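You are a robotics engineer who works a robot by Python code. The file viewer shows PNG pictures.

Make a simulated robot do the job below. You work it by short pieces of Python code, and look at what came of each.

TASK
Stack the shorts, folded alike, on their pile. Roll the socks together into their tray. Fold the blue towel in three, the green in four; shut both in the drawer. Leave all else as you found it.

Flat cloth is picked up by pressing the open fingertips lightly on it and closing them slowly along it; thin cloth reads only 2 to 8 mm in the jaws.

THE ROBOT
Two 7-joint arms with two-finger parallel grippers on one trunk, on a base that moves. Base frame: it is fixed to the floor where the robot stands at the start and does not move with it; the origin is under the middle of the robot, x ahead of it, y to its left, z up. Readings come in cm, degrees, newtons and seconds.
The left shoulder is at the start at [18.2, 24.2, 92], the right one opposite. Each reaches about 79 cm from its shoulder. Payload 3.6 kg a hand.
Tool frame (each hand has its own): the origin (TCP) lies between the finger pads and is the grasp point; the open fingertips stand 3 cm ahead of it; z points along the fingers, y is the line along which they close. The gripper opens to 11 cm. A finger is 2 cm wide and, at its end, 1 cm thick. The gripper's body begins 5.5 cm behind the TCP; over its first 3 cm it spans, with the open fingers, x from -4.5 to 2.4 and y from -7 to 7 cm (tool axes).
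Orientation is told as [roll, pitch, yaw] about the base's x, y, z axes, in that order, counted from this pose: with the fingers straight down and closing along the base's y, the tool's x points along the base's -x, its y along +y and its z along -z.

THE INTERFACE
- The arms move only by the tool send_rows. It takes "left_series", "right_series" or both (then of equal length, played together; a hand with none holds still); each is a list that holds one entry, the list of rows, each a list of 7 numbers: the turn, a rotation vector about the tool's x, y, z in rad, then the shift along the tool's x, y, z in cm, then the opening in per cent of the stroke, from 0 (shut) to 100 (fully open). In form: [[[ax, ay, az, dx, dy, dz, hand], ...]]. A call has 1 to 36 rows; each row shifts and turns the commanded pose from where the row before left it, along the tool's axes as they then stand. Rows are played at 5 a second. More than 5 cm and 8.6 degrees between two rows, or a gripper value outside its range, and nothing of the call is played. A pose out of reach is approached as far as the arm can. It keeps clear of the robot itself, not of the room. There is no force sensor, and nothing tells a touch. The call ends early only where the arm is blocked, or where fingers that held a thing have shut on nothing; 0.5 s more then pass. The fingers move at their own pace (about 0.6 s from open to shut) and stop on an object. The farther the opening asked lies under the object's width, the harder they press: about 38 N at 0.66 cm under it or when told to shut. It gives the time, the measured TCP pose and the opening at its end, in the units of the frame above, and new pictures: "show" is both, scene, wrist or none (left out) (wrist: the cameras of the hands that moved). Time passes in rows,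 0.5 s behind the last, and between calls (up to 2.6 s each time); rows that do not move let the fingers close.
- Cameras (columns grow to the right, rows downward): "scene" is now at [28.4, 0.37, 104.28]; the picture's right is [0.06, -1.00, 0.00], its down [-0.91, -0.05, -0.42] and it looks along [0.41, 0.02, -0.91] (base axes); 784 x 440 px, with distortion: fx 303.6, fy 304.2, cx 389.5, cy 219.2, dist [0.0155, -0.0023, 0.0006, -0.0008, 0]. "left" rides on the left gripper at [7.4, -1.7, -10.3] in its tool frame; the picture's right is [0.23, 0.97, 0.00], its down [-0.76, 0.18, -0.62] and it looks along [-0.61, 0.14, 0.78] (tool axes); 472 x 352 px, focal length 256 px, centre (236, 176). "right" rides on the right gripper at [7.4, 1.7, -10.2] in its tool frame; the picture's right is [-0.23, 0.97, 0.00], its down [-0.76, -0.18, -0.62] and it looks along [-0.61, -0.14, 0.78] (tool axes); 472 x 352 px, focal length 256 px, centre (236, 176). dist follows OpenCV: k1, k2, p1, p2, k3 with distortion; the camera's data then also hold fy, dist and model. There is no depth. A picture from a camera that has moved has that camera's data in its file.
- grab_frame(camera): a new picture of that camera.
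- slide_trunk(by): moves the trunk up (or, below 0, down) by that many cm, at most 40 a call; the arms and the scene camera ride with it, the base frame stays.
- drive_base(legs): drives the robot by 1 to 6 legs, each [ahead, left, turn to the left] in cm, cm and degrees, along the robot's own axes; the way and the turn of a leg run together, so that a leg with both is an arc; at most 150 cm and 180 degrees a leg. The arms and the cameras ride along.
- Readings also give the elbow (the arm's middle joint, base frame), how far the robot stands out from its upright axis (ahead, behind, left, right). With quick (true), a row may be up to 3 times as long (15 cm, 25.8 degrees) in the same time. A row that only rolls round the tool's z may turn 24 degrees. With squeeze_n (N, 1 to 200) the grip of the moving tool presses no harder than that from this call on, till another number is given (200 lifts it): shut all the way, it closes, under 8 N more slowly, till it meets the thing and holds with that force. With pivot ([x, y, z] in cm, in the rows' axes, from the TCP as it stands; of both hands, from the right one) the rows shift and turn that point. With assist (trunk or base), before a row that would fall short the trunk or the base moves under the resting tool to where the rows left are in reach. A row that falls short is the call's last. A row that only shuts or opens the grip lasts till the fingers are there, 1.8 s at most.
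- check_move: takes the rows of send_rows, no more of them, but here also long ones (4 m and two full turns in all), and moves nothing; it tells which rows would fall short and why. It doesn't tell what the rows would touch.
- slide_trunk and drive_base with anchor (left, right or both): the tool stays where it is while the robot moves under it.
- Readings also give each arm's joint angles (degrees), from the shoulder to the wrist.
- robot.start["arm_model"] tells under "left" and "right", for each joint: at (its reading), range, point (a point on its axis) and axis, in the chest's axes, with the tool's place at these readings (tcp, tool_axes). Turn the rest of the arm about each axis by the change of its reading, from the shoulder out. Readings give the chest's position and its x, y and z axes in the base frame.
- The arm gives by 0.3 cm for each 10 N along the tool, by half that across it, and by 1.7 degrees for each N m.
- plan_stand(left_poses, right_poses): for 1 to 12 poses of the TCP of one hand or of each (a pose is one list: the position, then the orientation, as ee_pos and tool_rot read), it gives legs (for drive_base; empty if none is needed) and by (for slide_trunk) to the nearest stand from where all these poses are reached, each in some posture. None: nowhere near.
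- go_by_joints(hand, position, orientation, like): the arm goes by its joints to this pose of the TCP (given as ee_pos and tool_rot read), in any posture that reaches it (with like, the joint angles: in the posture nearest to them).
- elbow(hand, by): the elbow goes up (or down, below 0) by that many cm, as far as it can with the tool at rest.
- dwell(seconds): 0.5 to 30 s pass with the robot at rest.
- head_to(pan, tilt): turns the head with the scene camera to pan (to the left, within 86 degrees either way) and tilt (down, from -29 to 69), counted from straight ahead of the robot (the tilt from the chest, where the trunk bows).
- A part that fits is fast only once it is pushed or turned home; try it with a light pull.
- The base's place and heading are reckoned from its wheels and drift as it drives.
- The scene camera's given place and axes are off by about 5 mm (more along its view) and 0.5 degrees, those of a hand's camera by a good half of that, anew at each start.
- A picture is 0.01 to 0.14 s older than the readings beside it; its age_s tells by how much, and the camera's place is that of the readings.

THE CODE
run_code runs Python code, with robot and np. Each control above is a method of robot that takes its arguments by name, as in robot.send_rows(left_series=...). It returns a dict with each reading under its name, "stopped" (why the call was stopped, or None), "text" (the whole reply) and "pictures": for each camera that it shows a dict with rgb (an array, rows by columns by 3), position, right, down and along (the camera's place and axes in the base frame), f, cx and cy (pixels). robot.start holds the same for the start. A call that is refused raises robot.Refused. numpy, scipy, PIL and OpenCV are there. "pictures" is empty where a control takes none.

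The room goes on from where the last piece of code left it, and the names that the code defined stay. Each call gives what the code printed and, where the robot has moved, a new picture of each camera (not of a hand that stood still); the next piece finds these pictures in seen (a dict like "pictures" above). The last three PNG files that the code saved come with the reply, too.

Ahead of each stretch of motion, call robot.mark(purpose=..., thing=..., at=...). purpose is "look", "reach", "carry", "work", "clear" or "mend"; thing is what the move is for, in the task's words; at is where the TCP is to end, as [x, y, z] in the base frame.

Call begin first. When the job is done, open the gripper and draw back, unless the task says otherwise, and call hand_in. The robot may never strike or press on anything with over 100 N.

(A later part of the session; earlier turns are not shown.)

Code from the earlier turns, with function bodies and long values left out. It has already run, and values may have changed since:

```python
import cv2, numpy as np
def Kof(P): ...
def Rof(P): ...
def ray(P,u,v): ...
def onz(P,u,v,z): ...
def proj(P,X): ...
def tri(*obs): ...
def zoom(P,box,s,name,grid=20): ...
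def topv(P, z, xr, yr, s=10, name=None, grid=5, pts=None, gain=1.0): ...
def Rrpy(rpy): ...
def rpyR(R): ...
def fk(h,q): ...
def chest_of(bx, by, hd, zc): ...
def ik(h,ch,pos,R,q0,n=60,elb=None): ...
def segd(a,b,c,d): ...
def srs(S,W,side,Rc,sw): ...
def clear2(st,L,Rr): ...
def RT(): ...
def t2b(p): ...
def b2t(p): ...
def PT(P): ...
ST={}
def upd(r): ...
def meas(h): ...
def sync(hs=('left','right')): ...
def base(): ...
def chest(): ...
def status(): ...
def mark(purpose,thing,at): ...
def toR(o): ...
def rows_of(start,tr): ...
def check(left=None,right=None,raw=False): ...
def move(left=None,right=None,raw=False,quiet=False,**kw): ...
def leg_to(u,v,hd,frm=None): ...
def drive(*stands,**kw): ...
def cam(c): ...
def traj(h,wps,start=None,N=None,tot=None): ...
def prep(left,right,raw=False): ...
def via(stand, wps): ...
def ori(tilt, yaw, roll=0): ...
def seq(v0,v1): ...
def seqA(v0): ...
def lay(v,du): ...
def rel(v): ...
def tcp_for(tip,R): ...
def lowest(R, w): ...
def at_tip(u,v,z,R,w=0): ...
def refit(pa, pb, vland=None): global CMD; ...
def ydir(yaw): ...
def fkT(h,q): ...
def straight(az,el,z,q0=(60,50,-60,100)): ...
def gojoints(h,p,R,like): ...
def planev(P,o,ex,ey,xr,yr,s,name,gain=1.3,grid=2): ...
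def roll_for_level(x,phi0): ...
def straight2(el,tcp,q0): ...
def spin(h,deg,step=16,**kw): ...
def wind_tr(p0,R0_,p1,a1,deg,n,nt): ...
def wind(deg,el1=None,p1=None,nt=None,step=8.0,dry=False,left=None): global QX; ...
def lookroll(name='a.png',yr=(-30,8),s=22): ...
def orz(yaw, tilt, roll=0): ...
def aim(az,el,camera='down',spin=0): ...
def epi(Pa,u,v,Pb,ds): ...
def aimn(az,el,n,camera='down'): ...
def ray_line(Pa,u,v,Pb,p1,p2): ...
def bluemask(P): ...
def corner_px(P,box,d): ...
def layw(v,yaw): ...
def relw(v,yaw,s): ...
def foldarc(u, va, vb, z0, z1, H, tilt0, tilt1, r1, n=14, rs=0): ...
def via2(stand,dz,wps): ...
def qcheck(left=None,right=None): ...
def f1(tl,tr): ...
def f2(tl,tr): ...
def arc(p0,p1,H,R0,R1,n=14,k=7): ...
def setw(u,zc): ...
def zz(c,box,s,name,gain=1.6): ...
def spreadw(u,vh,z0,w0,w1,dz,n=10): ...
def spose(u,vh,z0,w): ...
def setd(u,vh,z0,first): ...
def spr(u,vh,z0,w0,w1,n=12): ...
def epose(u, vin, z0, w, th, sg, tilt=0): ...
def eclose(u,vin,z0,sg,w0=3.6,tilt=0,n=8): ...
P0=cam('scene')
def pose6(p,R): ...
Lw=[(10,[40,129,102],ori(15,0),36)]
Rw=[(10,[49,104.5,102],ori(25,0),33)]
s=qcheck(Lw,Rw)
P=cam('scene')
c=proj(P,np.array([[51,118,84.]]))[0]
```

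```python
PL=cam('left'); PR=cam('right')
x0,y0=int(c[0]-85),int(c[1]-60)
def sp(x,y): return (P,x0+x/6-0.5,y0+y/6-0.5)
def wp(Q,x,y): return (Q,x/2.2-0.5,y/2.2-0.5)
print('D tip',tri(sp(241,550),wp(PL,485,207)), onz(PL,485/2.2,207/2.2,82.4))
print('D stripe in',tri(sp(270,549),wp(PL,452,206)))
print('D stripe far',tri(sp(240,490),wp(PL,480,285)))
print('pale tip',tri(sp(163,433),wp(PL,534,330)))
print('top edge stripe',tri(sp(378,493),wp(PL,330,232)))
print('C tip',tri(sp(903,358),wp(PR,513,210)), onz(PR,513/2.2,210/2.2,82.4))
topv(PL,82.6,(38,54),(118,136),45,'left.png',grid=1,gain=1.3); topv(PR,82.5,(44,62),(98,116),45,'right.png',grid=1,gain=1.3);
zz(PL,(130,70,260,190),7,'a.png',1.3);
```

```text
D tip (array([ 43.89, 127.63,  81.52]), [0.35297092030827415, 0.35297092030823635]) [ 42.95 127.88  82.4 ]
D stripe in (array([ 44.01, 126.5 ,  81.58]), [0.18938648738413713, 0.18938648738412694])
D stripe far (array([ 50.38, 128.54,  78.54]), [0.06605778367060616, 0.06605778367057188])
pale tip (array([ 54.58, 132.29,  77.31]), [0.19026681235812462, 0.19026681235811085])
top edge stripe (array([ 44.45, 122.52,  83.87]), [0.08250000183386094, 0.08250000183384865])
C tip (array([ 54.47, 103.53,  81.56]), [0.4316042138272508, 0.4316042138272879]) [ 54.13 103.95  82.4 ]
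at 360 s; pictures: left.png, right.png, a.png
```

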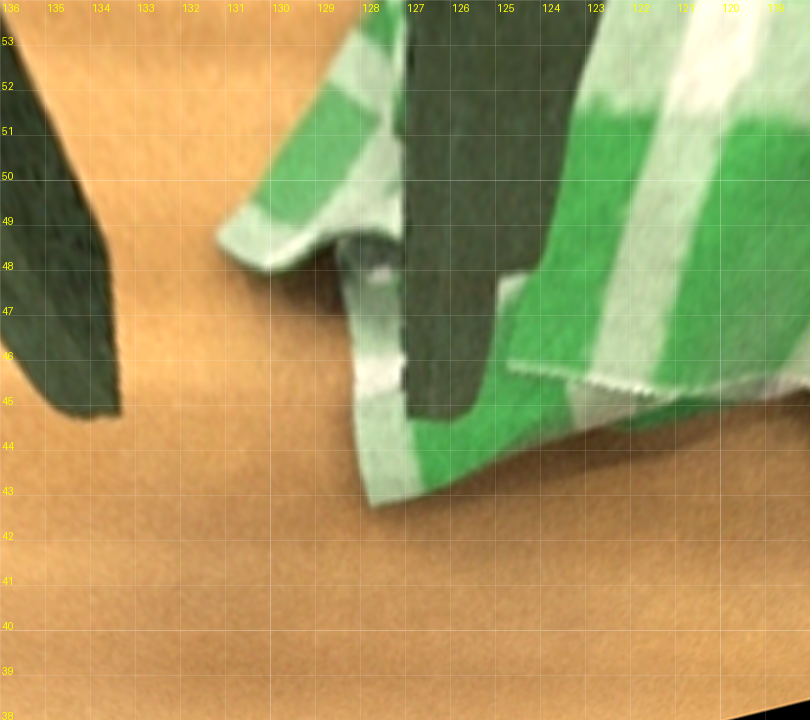

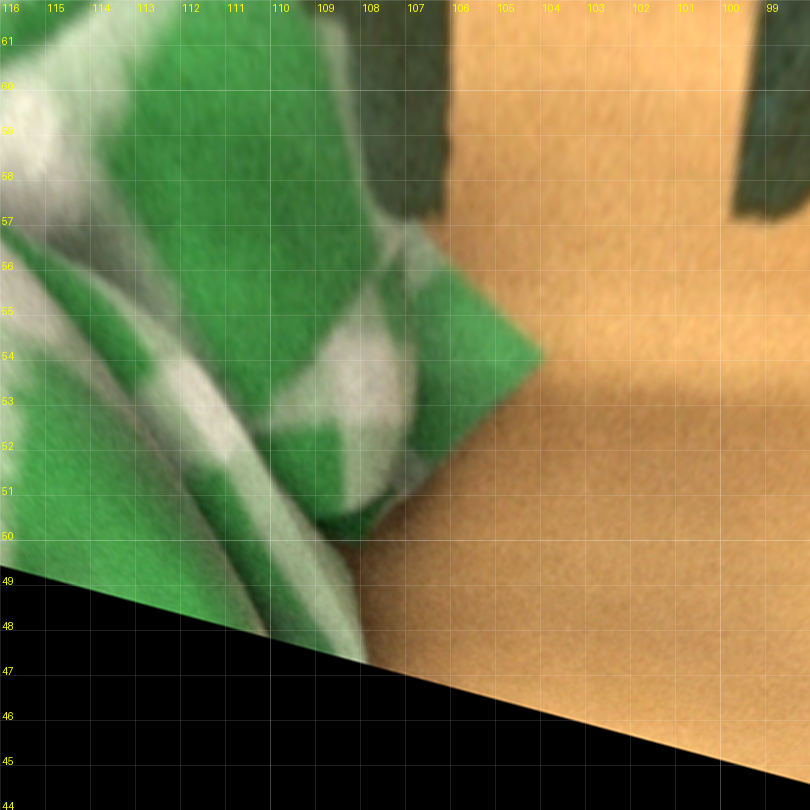

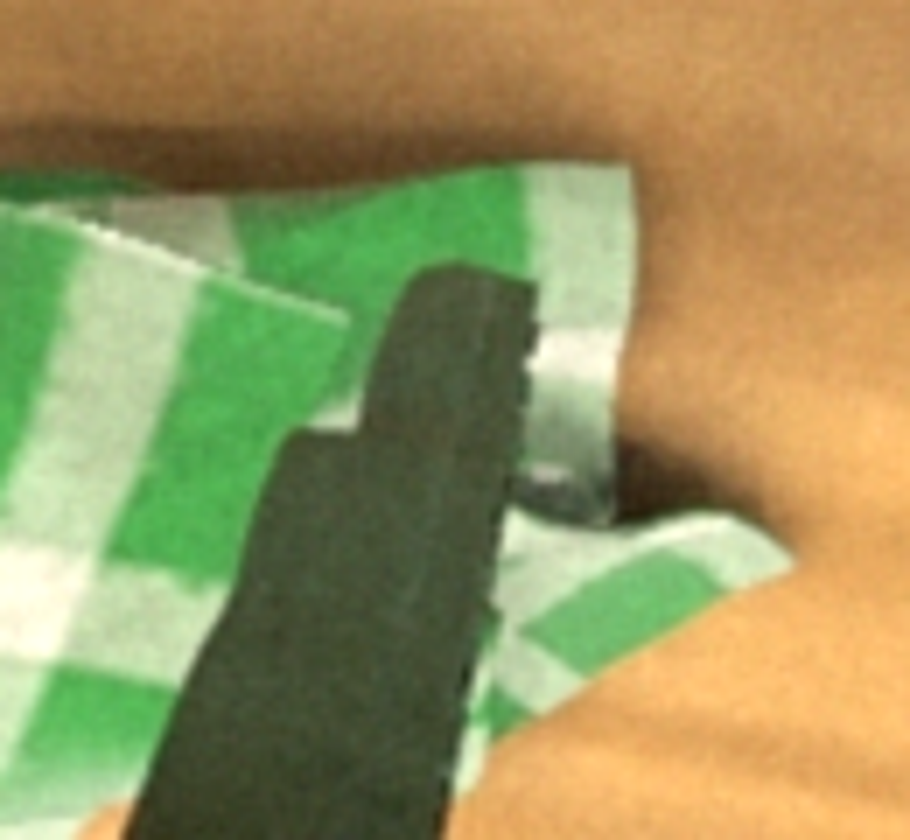

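```python
def s0(x,y): return (P0,80+x/6-0.5,140+y/6-0.5)
print('D tip',tri(s0(218,694),wp(PL,485,207)),tri(s0(218,694),sp(241,550)))
print('D in',tri(s0(248,678),wp(PL,452,206)))
print('B tip',tri(s0(90,605),wp(PL,534,330)),tri(s0(90,605),sp(163,433)))
print('C tip',tri(s0(888,243),wp(PR,513,210)),tri(s0(888,243),sp(903,358)))
print('top stripe',tri(s0(333,585),wp(PL,330,232)),tri(s0(333,585),sp(378,493)))
print('cross1',tri(s0(290,458),wp(PL,291,341)),'cross2',tri(s0(440,432),wp(PL,141,291)))
zz(P0,(88,195,148,262),14,'a.png',1.2); zz(P,(x0+20,y0+40,x0+90,y0+100),14,'b.png',1.2);
```

```text
D tip (array([ 43.98, 127.82,  81.21]), [0.16202059003793223, 0.1620205900379114]) (array([ 43.29, 127.2 ,  82.32]), [0.12631856163126823, 0.126318561631249])
D in (array([ 43.76, 126.6 ,  81.76]), [0.06940788178522345, 0.06940788178520188])
B tip (array([ 50.22, 131.44,  81.21]), [0.053133103601527974, 0.053133103601534316]) (array([ 48.82, 130.51,  82.69]), [0.07785982472091033, 0.07785982472089187])
C tip (array([ 55.82, 103.75,  80.15]), [0.38292393929409113, 0.3829239392940898]) (array([ 53.09, 103.48,  82.18]), [0.10449326975180594, 0.104493269751811])
top stripe (array([ 44.16, 122.62,  84.07]), [0.0011725561370165322, 0.0011725561370243738]) (array([ 43.82, 122.41,  84.5 ]), [0.06707718277840465, 0.06707718277839513])
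cross1 (array([ 47.19, 121.82,  86.97]), [0.10010157584349452, 0.10010157584348155]) cross2 (array([ 45.59, 117.32,  87.29]), [0.10133855077990399, 0.10133855077988778])
at 360 s; pictures: a.png, b.png
```

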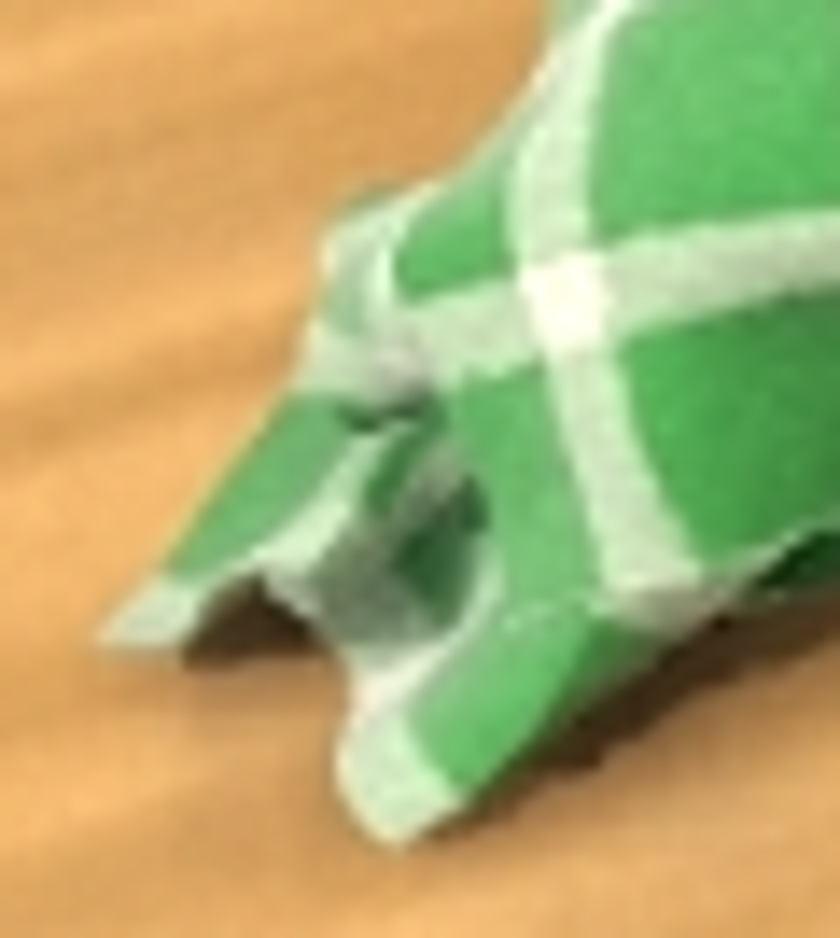

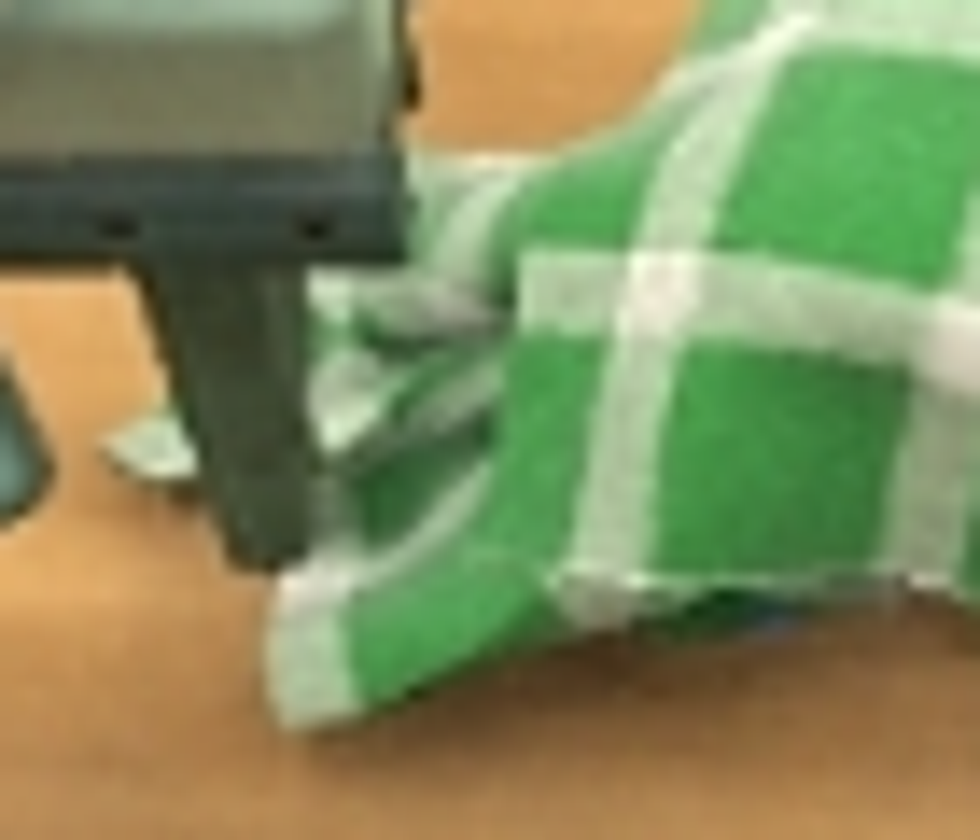

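```python
Lw=[(12,[43.0,124.3,91],ori(15,-90),40)]
Rw=[(12,[52.0,103.4,88.3],ori(25,0),30)]
s=qcheck(Lw+[(3,[43.7,124.3,86.7])],Rw+[(3,[52.7,105,85.4])]); print(s)
if 'every row' in s:
    mark('reach','green towel',[47.5,114,89.5])
    move(left=Lw,right=Rw)
PL2=zz('left',(80,30,380,230),3.3,'left.png',1.3); PR2=zz('right',(120,30,420,230),3.3,'right.png',1.3)
```

```text
every row is in reach
t 362.9 stopped None base [-18.21 116.05  -0.74] chest z 112.4
  left [ 43.08 124.25  90.86] [ 14.5   -0.3  -90.34] grip 4.43 err [ 0.08 -0.05 -0.14] q [77.6, 14.3, -56.6, 80.6, 93.1, -126.2, 5.6]
  right [ 52.03 103.44  88.08] [  0.   -24.8    0.26] grip 3.24 err [ 0.03  0.04 -0.22] q [71.9, 4.8, -37.6, 60.3, 57.5, -105.4, 61.5]
at 363 s; pictures: scene, right, left, left.png, right.png
```

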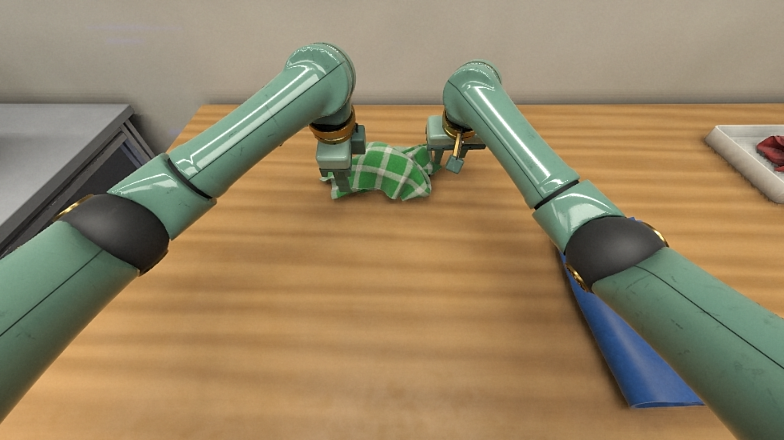

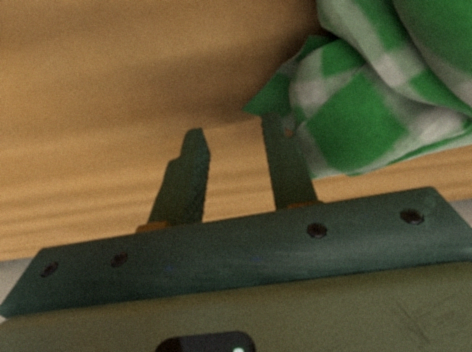

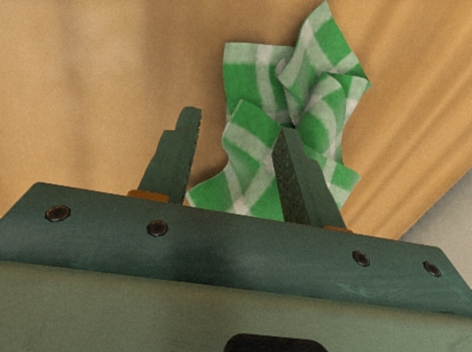

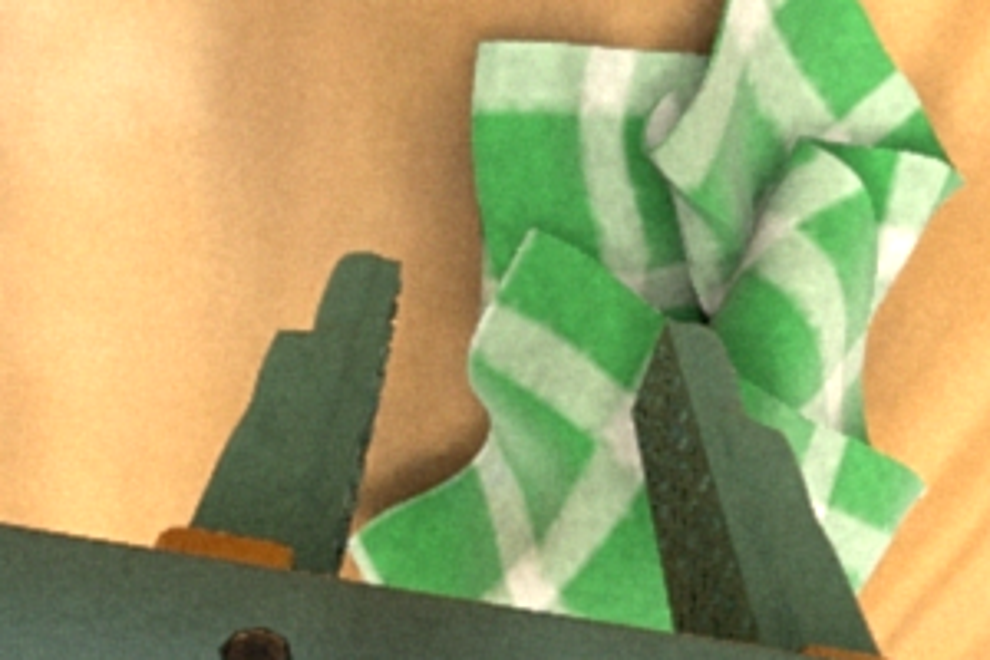

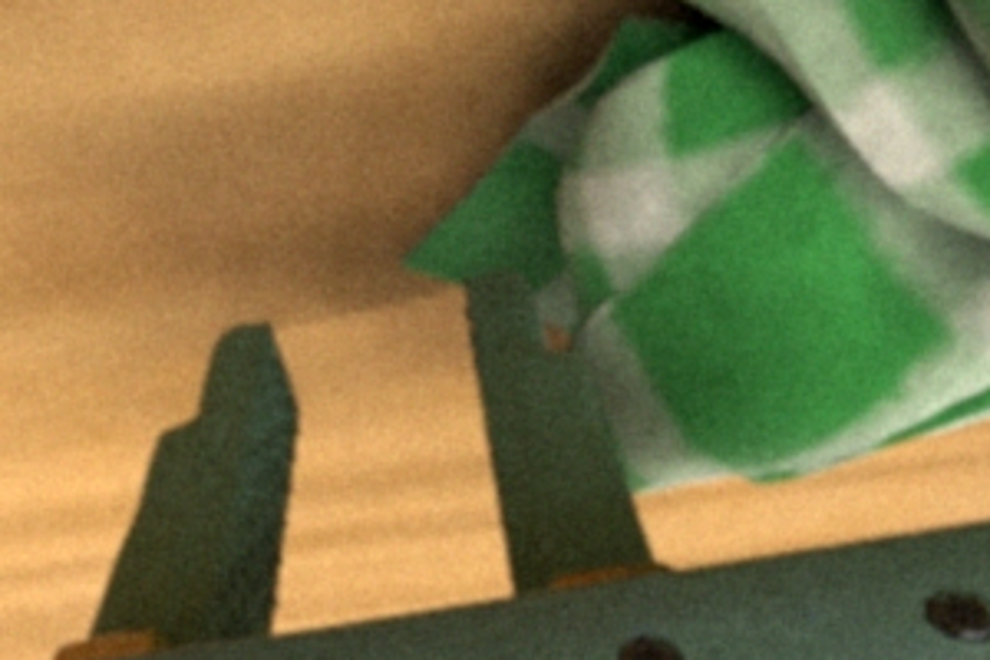

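```python
def w2(Q,x,y,ox=80): return (Q,ox+x/3.3-0.5,30+y/3.3-0.5)
def za(x,y): return (PL,130+x/7-0.5,70+y/7-0.5)
print('E',tri(za(348,322),w2(PL2,533,230)))
print('E stripe1 near',tri(za(205,272),w2(PL2,495,305)))
print('E stripe1 near b',tri(za(85,232),w2(PL2,471,355)))
print('cross1',tri(wp(PL,291,341),w2(PL2,620,432)))
print('D',tri(za(632,165),w2(PL2,479,43)))
print('D in',tri(za(520,163),w2(PL2,473,110)))
print('C',tri(wp(PR,513,210),w2(PR2,403,262,120)),onz(*w2(PR2,403,262,120),82.35))
print('lump',tri(wp(PR,586,180),w2(PR2,557,205,120)))
topv(PR2,82.35,(46,60),(99,113),50,'right.png',grid=1,gain=1.6);
```

```text
E (array([ 45.02, 124.86,  83.64]), [0.02201840586401549, 0.022018405864046513])
E stripe1 near (array([ 44.39, 123.26,  84.05]), [0.0678820036163897, 0.06788200361642739])
E stripe1 near b (array([ 44.06, 122.01,  84.17]), [0.057259575395703866, 0.057259575395690855])
cross1 (array([ 46.83, 121.95,  87.06]), [0.07680502997814698, 0.07680502997813204])
D (array([ 43.71, 127.8 ,  81.29]), [0.0462133897058144, 0.046213389705808065])
D in (array([ 43.79, 126.51,  81.6 ]), [0.002900974230941058, 0.00290097423093501])
C (array([ 51.14, 104.29,  85.32]), [0.039363845445072036, 0.03936384544504464]) [ 54.5  103.95  82.35]
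lump (array([ 50.75, 106.68,  85.21]), [0.04203010960224063, 0.042030109602252015])
at 363 s; pictures: right.png
```

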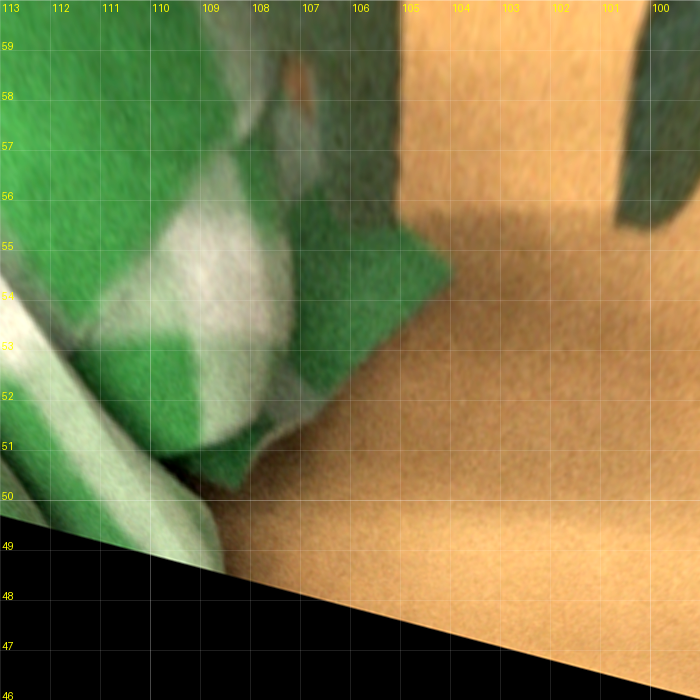

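```python
topv(PL2,82.5,(40,58),(119,135),50,'left.png',grid=1,gain=1.3); zz(PL2,(200,0,400,150),5,'a.png',1.3);
```

```text
at 363 s; pictures: left.png, a.png
```

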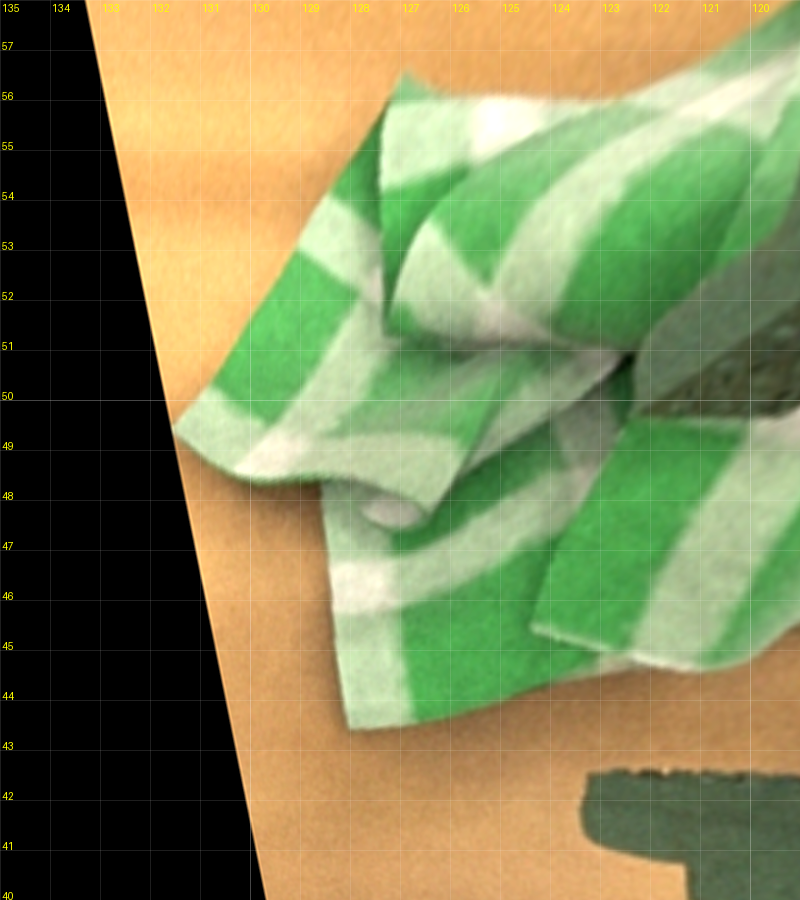

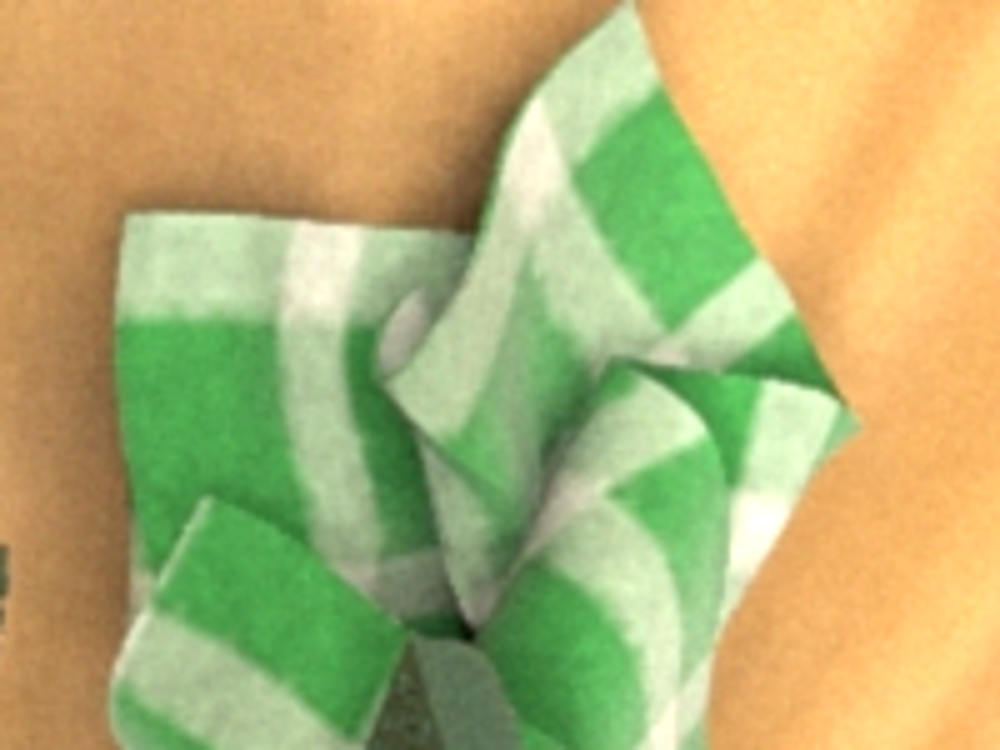

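```python
RL=ori(3,-90); RR=ori(25,0,1.5)
pL=at_tip(44.45,127.1,82.0,RL,3.7); pR=at_tip(54.6,104.85,82.4,RR,3.3); print(pL,pR)
Lw=[(4,pL+[-0.2,0.2,2.3],RL,33.5),(3,pL+[0,0,0.0],RL,33.5)]
Rw=[(4,pR+[0,-0.8,0.9],RR,30),(3,pR,RR,30)]
s=qcheck(Lw,Rw); print(s)
if 'every row' in s:
    mark('reach','green towel',(pL+pR)/2)
    move(left=Lw,right=Rw)
PL3=zz('left',(120,30,360,200),4,'left.png',1.4); PR3=zz('right',(120,30,360,200),4,'right.png',1.7)
```

```text
[ 44.29 127.1   85.15] [ 53.33 104.78  85.61]
every row is in reach
t 364.6 stopped None base [-18.21 116.05  -0.84] chest z 112.48
  left [ 44.23 127.01  85.32] [  3.    -0.4  -90.34] grip 3.64 err [-0.06 -0.09  0.17] q [76.3, 11.6, -55.0, 63.1, 94.8, -123.2, -7.4]
  right [ 53.34 104.73  86.37] [  2.   -25.7   -0.74] grip 3.2 err [ 0.01 -0.04  0.76] q [73.4, 2.2, -38.9, 51.9, 54.1, -95.7, 57.0]
at 365 s; pictures: scene, right, left, left.png, right.png
```

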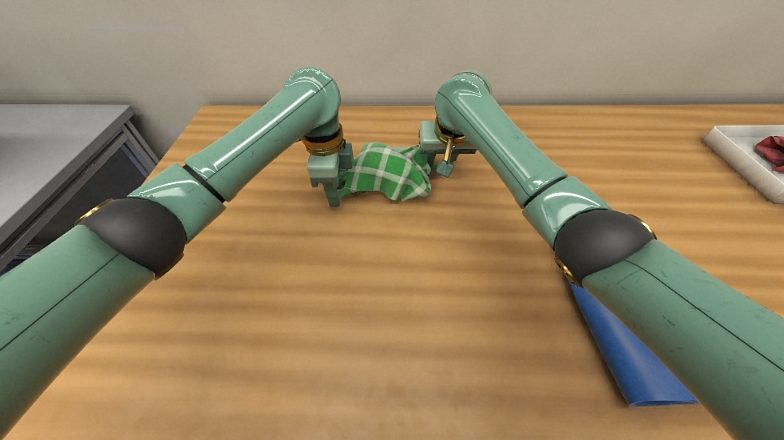

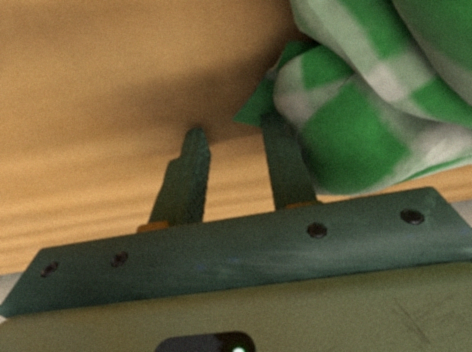

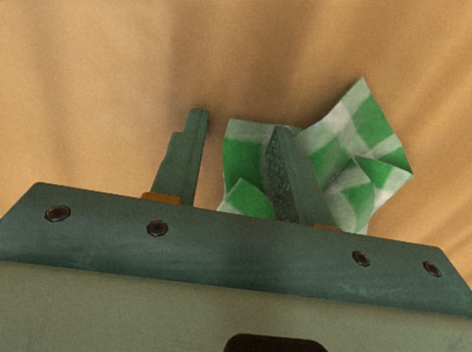

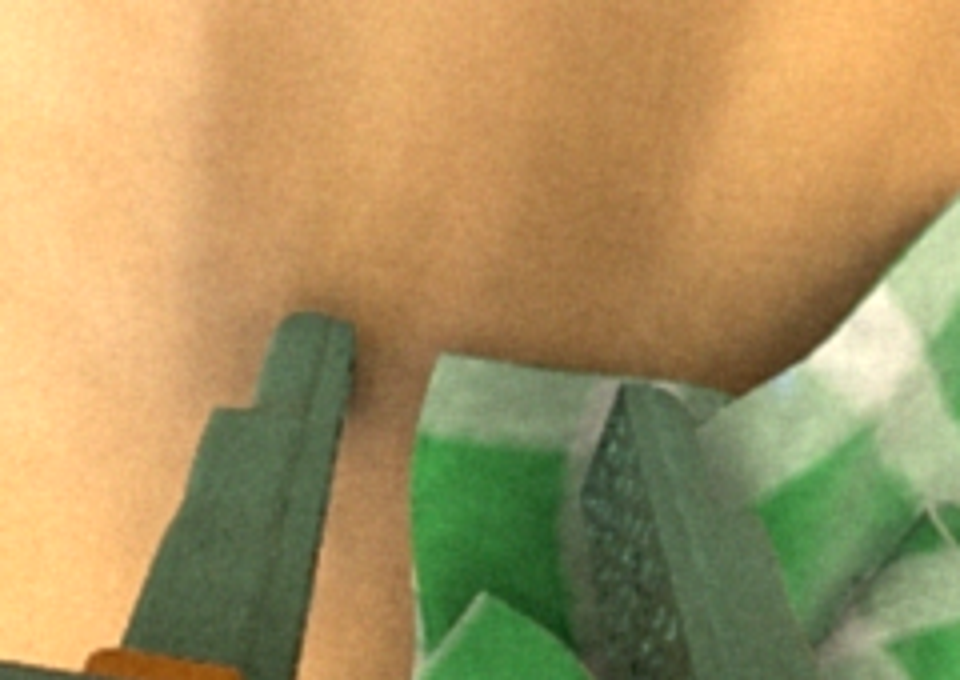

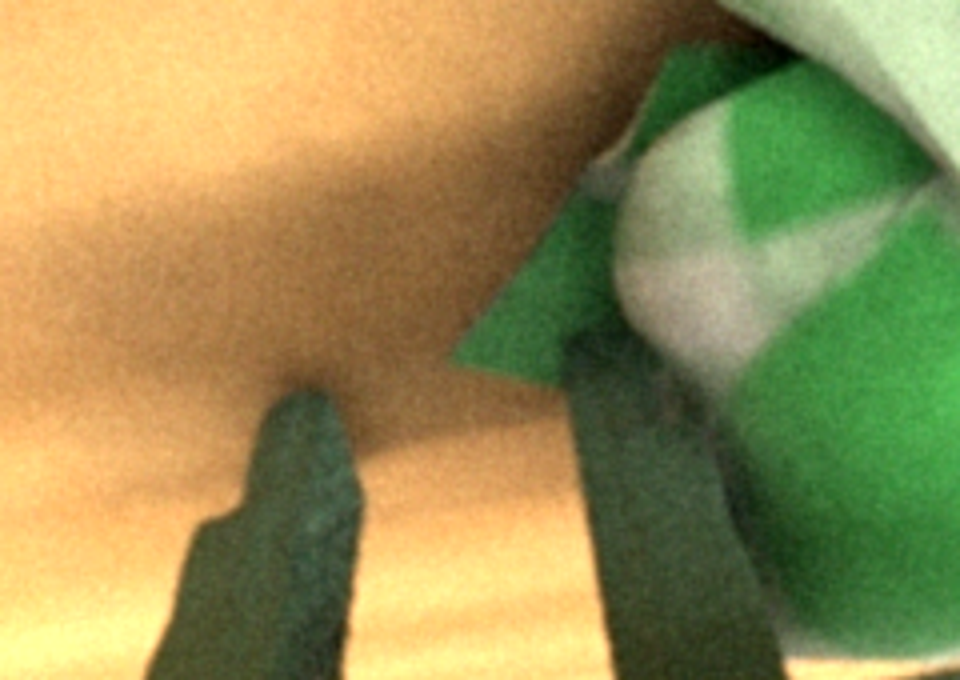

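```python
topv(PR3,83.2,(48,60),(99,111),60,'right.png',grid=1,gain=1.9); topv(PL3,82.3,(39,51),(121,133),60,'left.png',grid=1,gain=1.4);
p,R=meas('right'); 
for sy in(-1,1):
    for sx in(-1,1): print(sy,sx,p+R@[sx,sy*1.6,3])
```

```text
-1 -1 [ 55.55 103.21  84.05]
-1 1 [ 53.74 103.23  83.18]
1 -1 [ 55.54 106.41  84.15]
1 1 [ 53.74 106.43  83.29]
at 365 s; pictures: right.png, left.png
```

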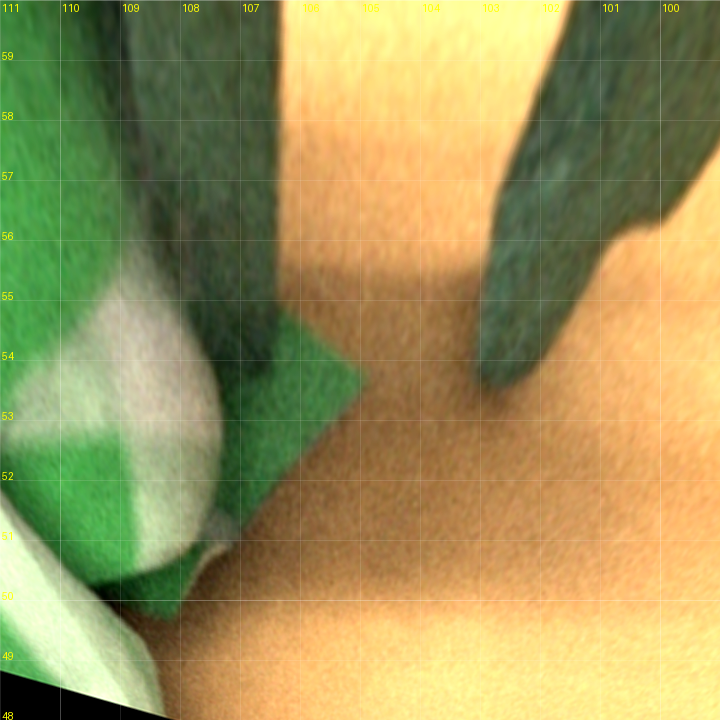

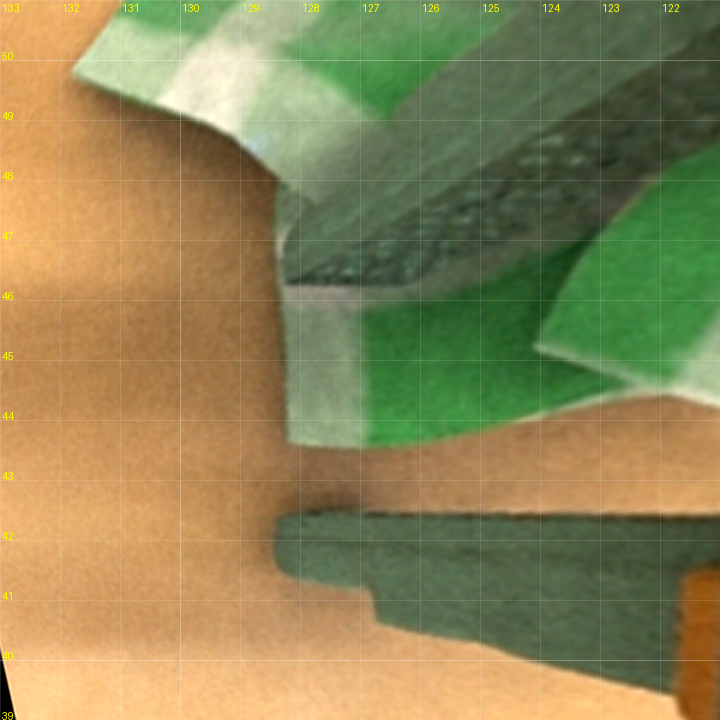

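```python
pL2=pL+[1.65,0,-0.08]; pR2=pR+[0,1.45,0.42]
mark('work','green towel',(pL2+pR2)/2)
move(left=[(1,pL+[0,0,-0.1]),(8,pL2,ori(4.5,-90),0),(2,None,None,0)],right=[(1,pR+[0,0,0.42]),(8,pR2,ori(25,0,4),0),(2,None,None,0)])
zz('left',(120,30,360,200),4,'left.png',1.4); zz('right',(120,30,360,200),4,'right.png',1.7);
```

```text
t 366.9 stopped None base [-18.2  116.05  -0.84] chest z 112.46
  left [ 45.92 126.91  85.39] [  4.3   -0.4  -90.04] grip 0.29 err [-0.02 -0.19  0.32] q [77.7, 9.6, -54.5, 57.9, 91.2, -119.7, -11.8]
  right [ 53.35 106.17  86.42] [  4.3  -25.4   -1.74] grip 0.14 err [ 0.01 -0.06  0.39] q [73.6, 0.9, -38.3, 50.9, 54.3, -94.8, 57.4]
at 367 s; pictures: scene, right, left, left.png, right.png
```

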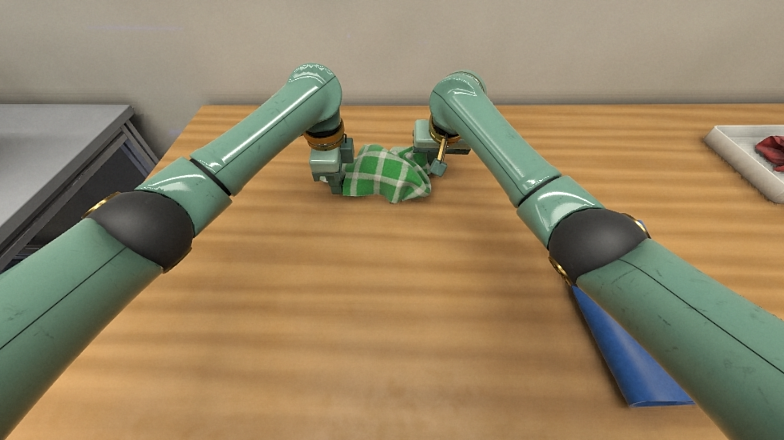

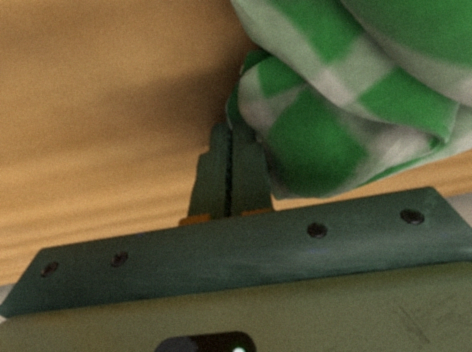

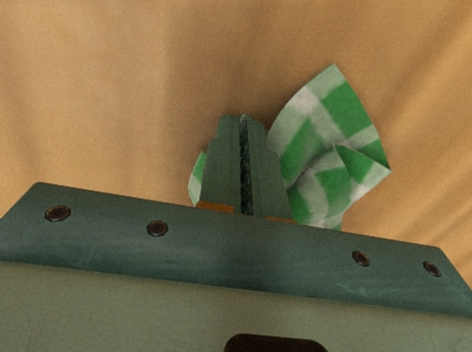

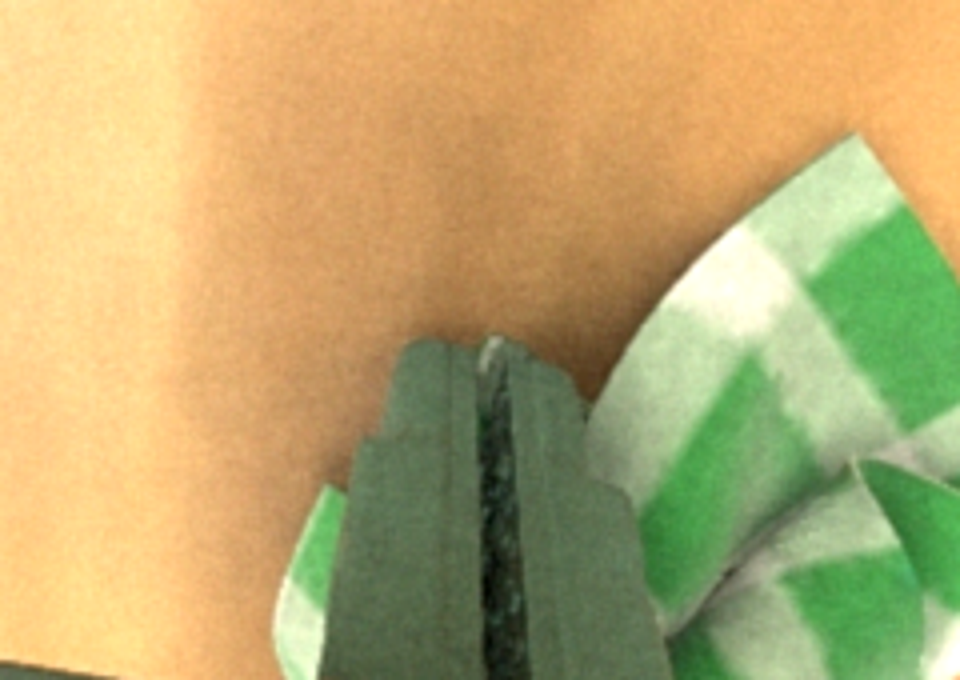

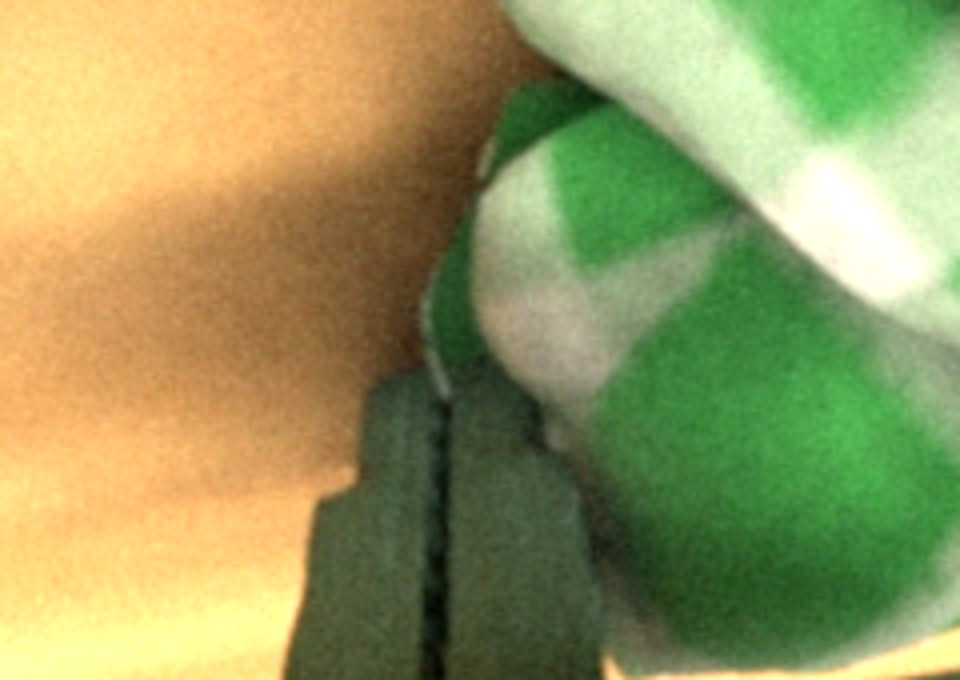

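```python
Lw=[(4,[44.5,127.5,89],ori(5,-90),0),(10,[33,130,104],ori(5,-90),0)]
Rw=[(4,[51.5,105.8,90],ori(22,-10,2),0),(10,[33,104.5,104],ori(8,-50),0)]
s=qcheck(Lw,Rw); print(s)
if 'every row' in s:
    mark('carry','green towel',[31,117,124])
    move(left=Lw,right=Rw)
    if ST['right_grip_width']>0.08:
        upd(robot.slide_trunk(by=20)); sync(); status()
```

```text
every row is in reach
t 370.5 stopped None base [-18.21 116.06  -0.74] chest z 112.41
  left [ 33.08 130.1  103.79] [  4.6   -0.5  -90.14] grip 0.29 err [ 0.08  0.1  -0.21] q [101.7, 32.8, -69.7, 101.0, 141.4, -137.5, 30.2]
  right [ 32.98 104.31 103.8 ] [  6.6   -5.2  -50.14] grip 0.14 err [-0.02 -0.19 -0.2 ] q [102.4, 28.6, -70.9, 101.3, 135.9, -134.3, 170.0]
t 373.5 stopped None base [-18.21 116.05  -0.74] chest z 132.42
  left [ 33.18 130.05 123.72] [  4.9   -0.4  -90.14] grip 0.29 err [0. 0. 0.] q [105.1, 29.5, -88.9, 86.1, 134.9, -116.4, 6.5]
  right [ 33.01 104.42 123.71] [  6.3   -5.2  -50.24] grip 0.14 err [0. 0. 0.] q [113.4, 24.9, -101.0, 86.3, 133.4, -102.3, 140.9]
at 374 s; pictures: scene, right, left
```

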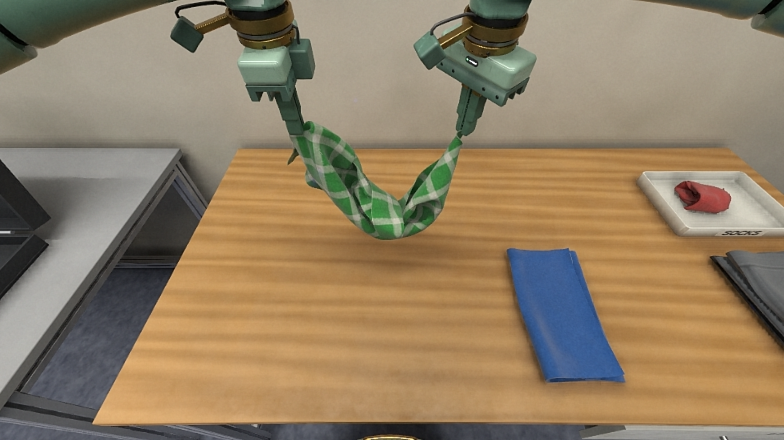

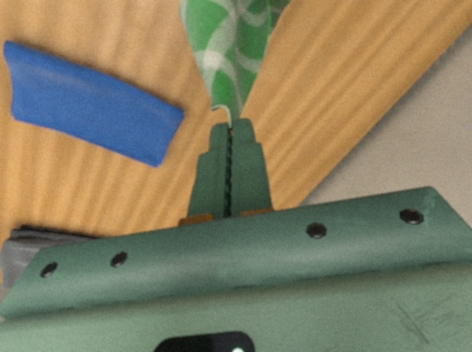

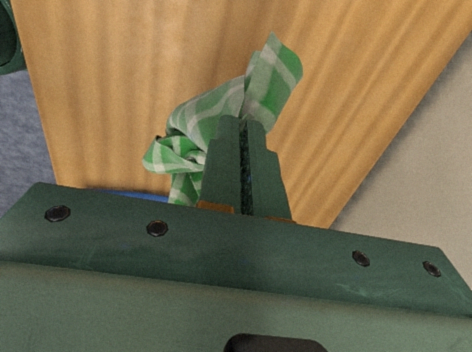

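```python
P=zz('scene',(270,100,490,260),5,'a.png',1.3); zz('left',(120,10,340,220),4,'left.png',1.3); zz('right',(130,0,340,160),4,'right.png',1.3);
```

```text
at 374 s; pictures: a.png, left.png, right.png
```

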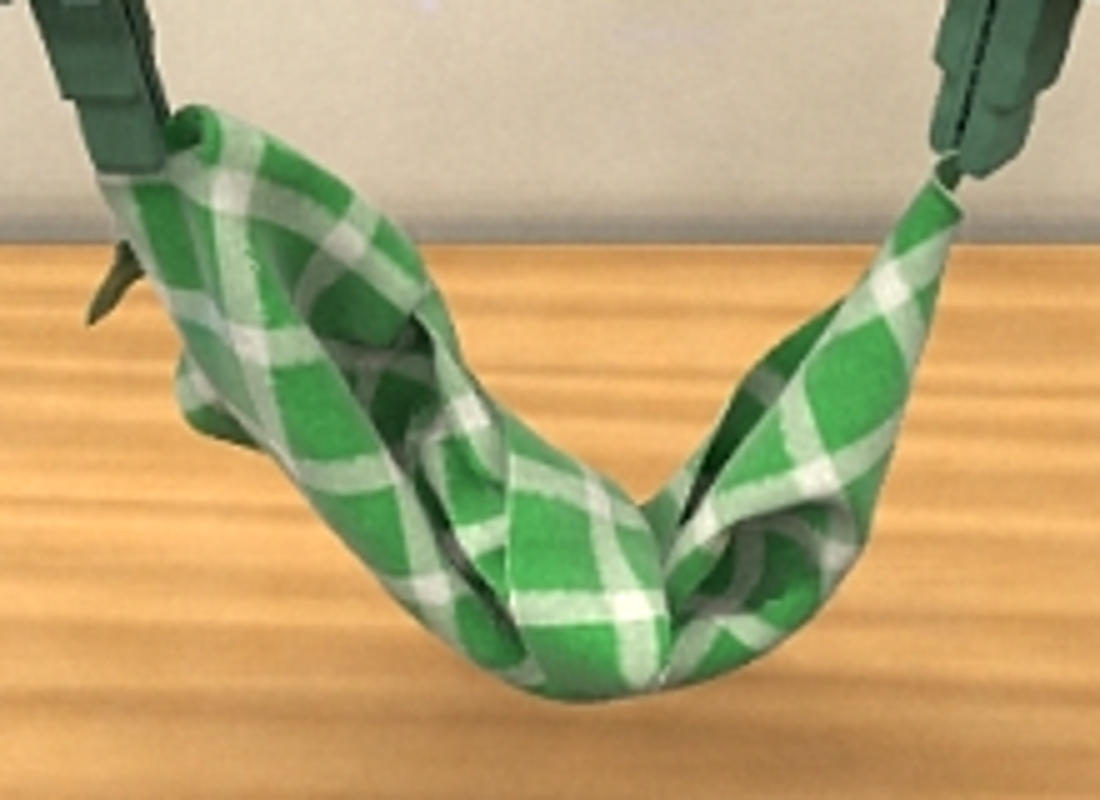

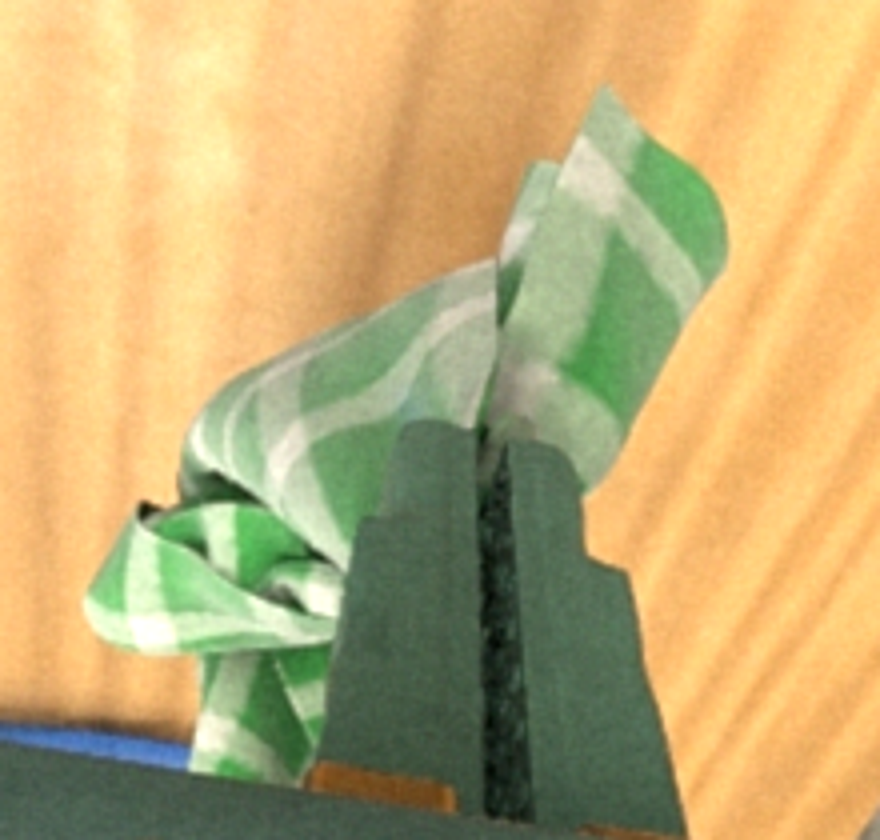

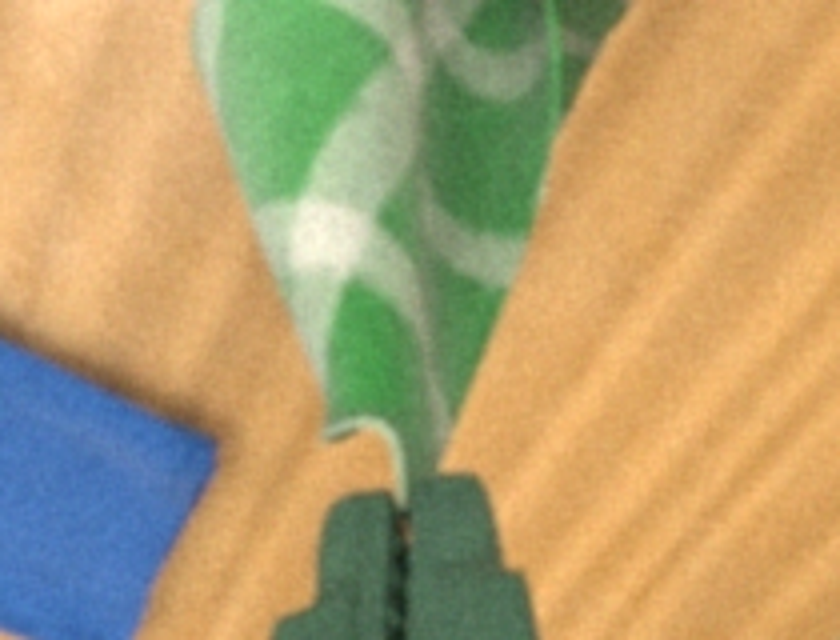

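```python
Lw=[(6,[31,137,124],ori(3,-90),0)]
Rw=[(6,[31,98,124],ori(5,-55),0)]
s=qcheck(Lw,Rw); print(s)
if 'every row' in s:
    mark('work','green towel',[31,117.5,124])
    move(left=Lw,right=Rw)
P=zz('scene',(220,90,540,290),3.5,'a.png',1.3)
```

```text
every row is in reach
t 376.0 stopped None base [-18.21 116.05  -0.74] chest z 132.42
  left [ 30.96 137.02 124.11] [  2.8   -0.1  -90.04] grip 0.29 err [-0.04  0.02  0.11] q [106.4, 40.8, -89.5, 92.9, 139.1, -119.6, 4.1]
  right [ 30.95  98.05 124.09] [  3.9   -2.8  -55.14] grip 0.14 err [-0.05  0.05  0.09] q [116.0, 34.8, -103.4, 92.2, 137.8, -105.0, 142.6]
at 376 s; pictures: scene, right, left, a.png
```

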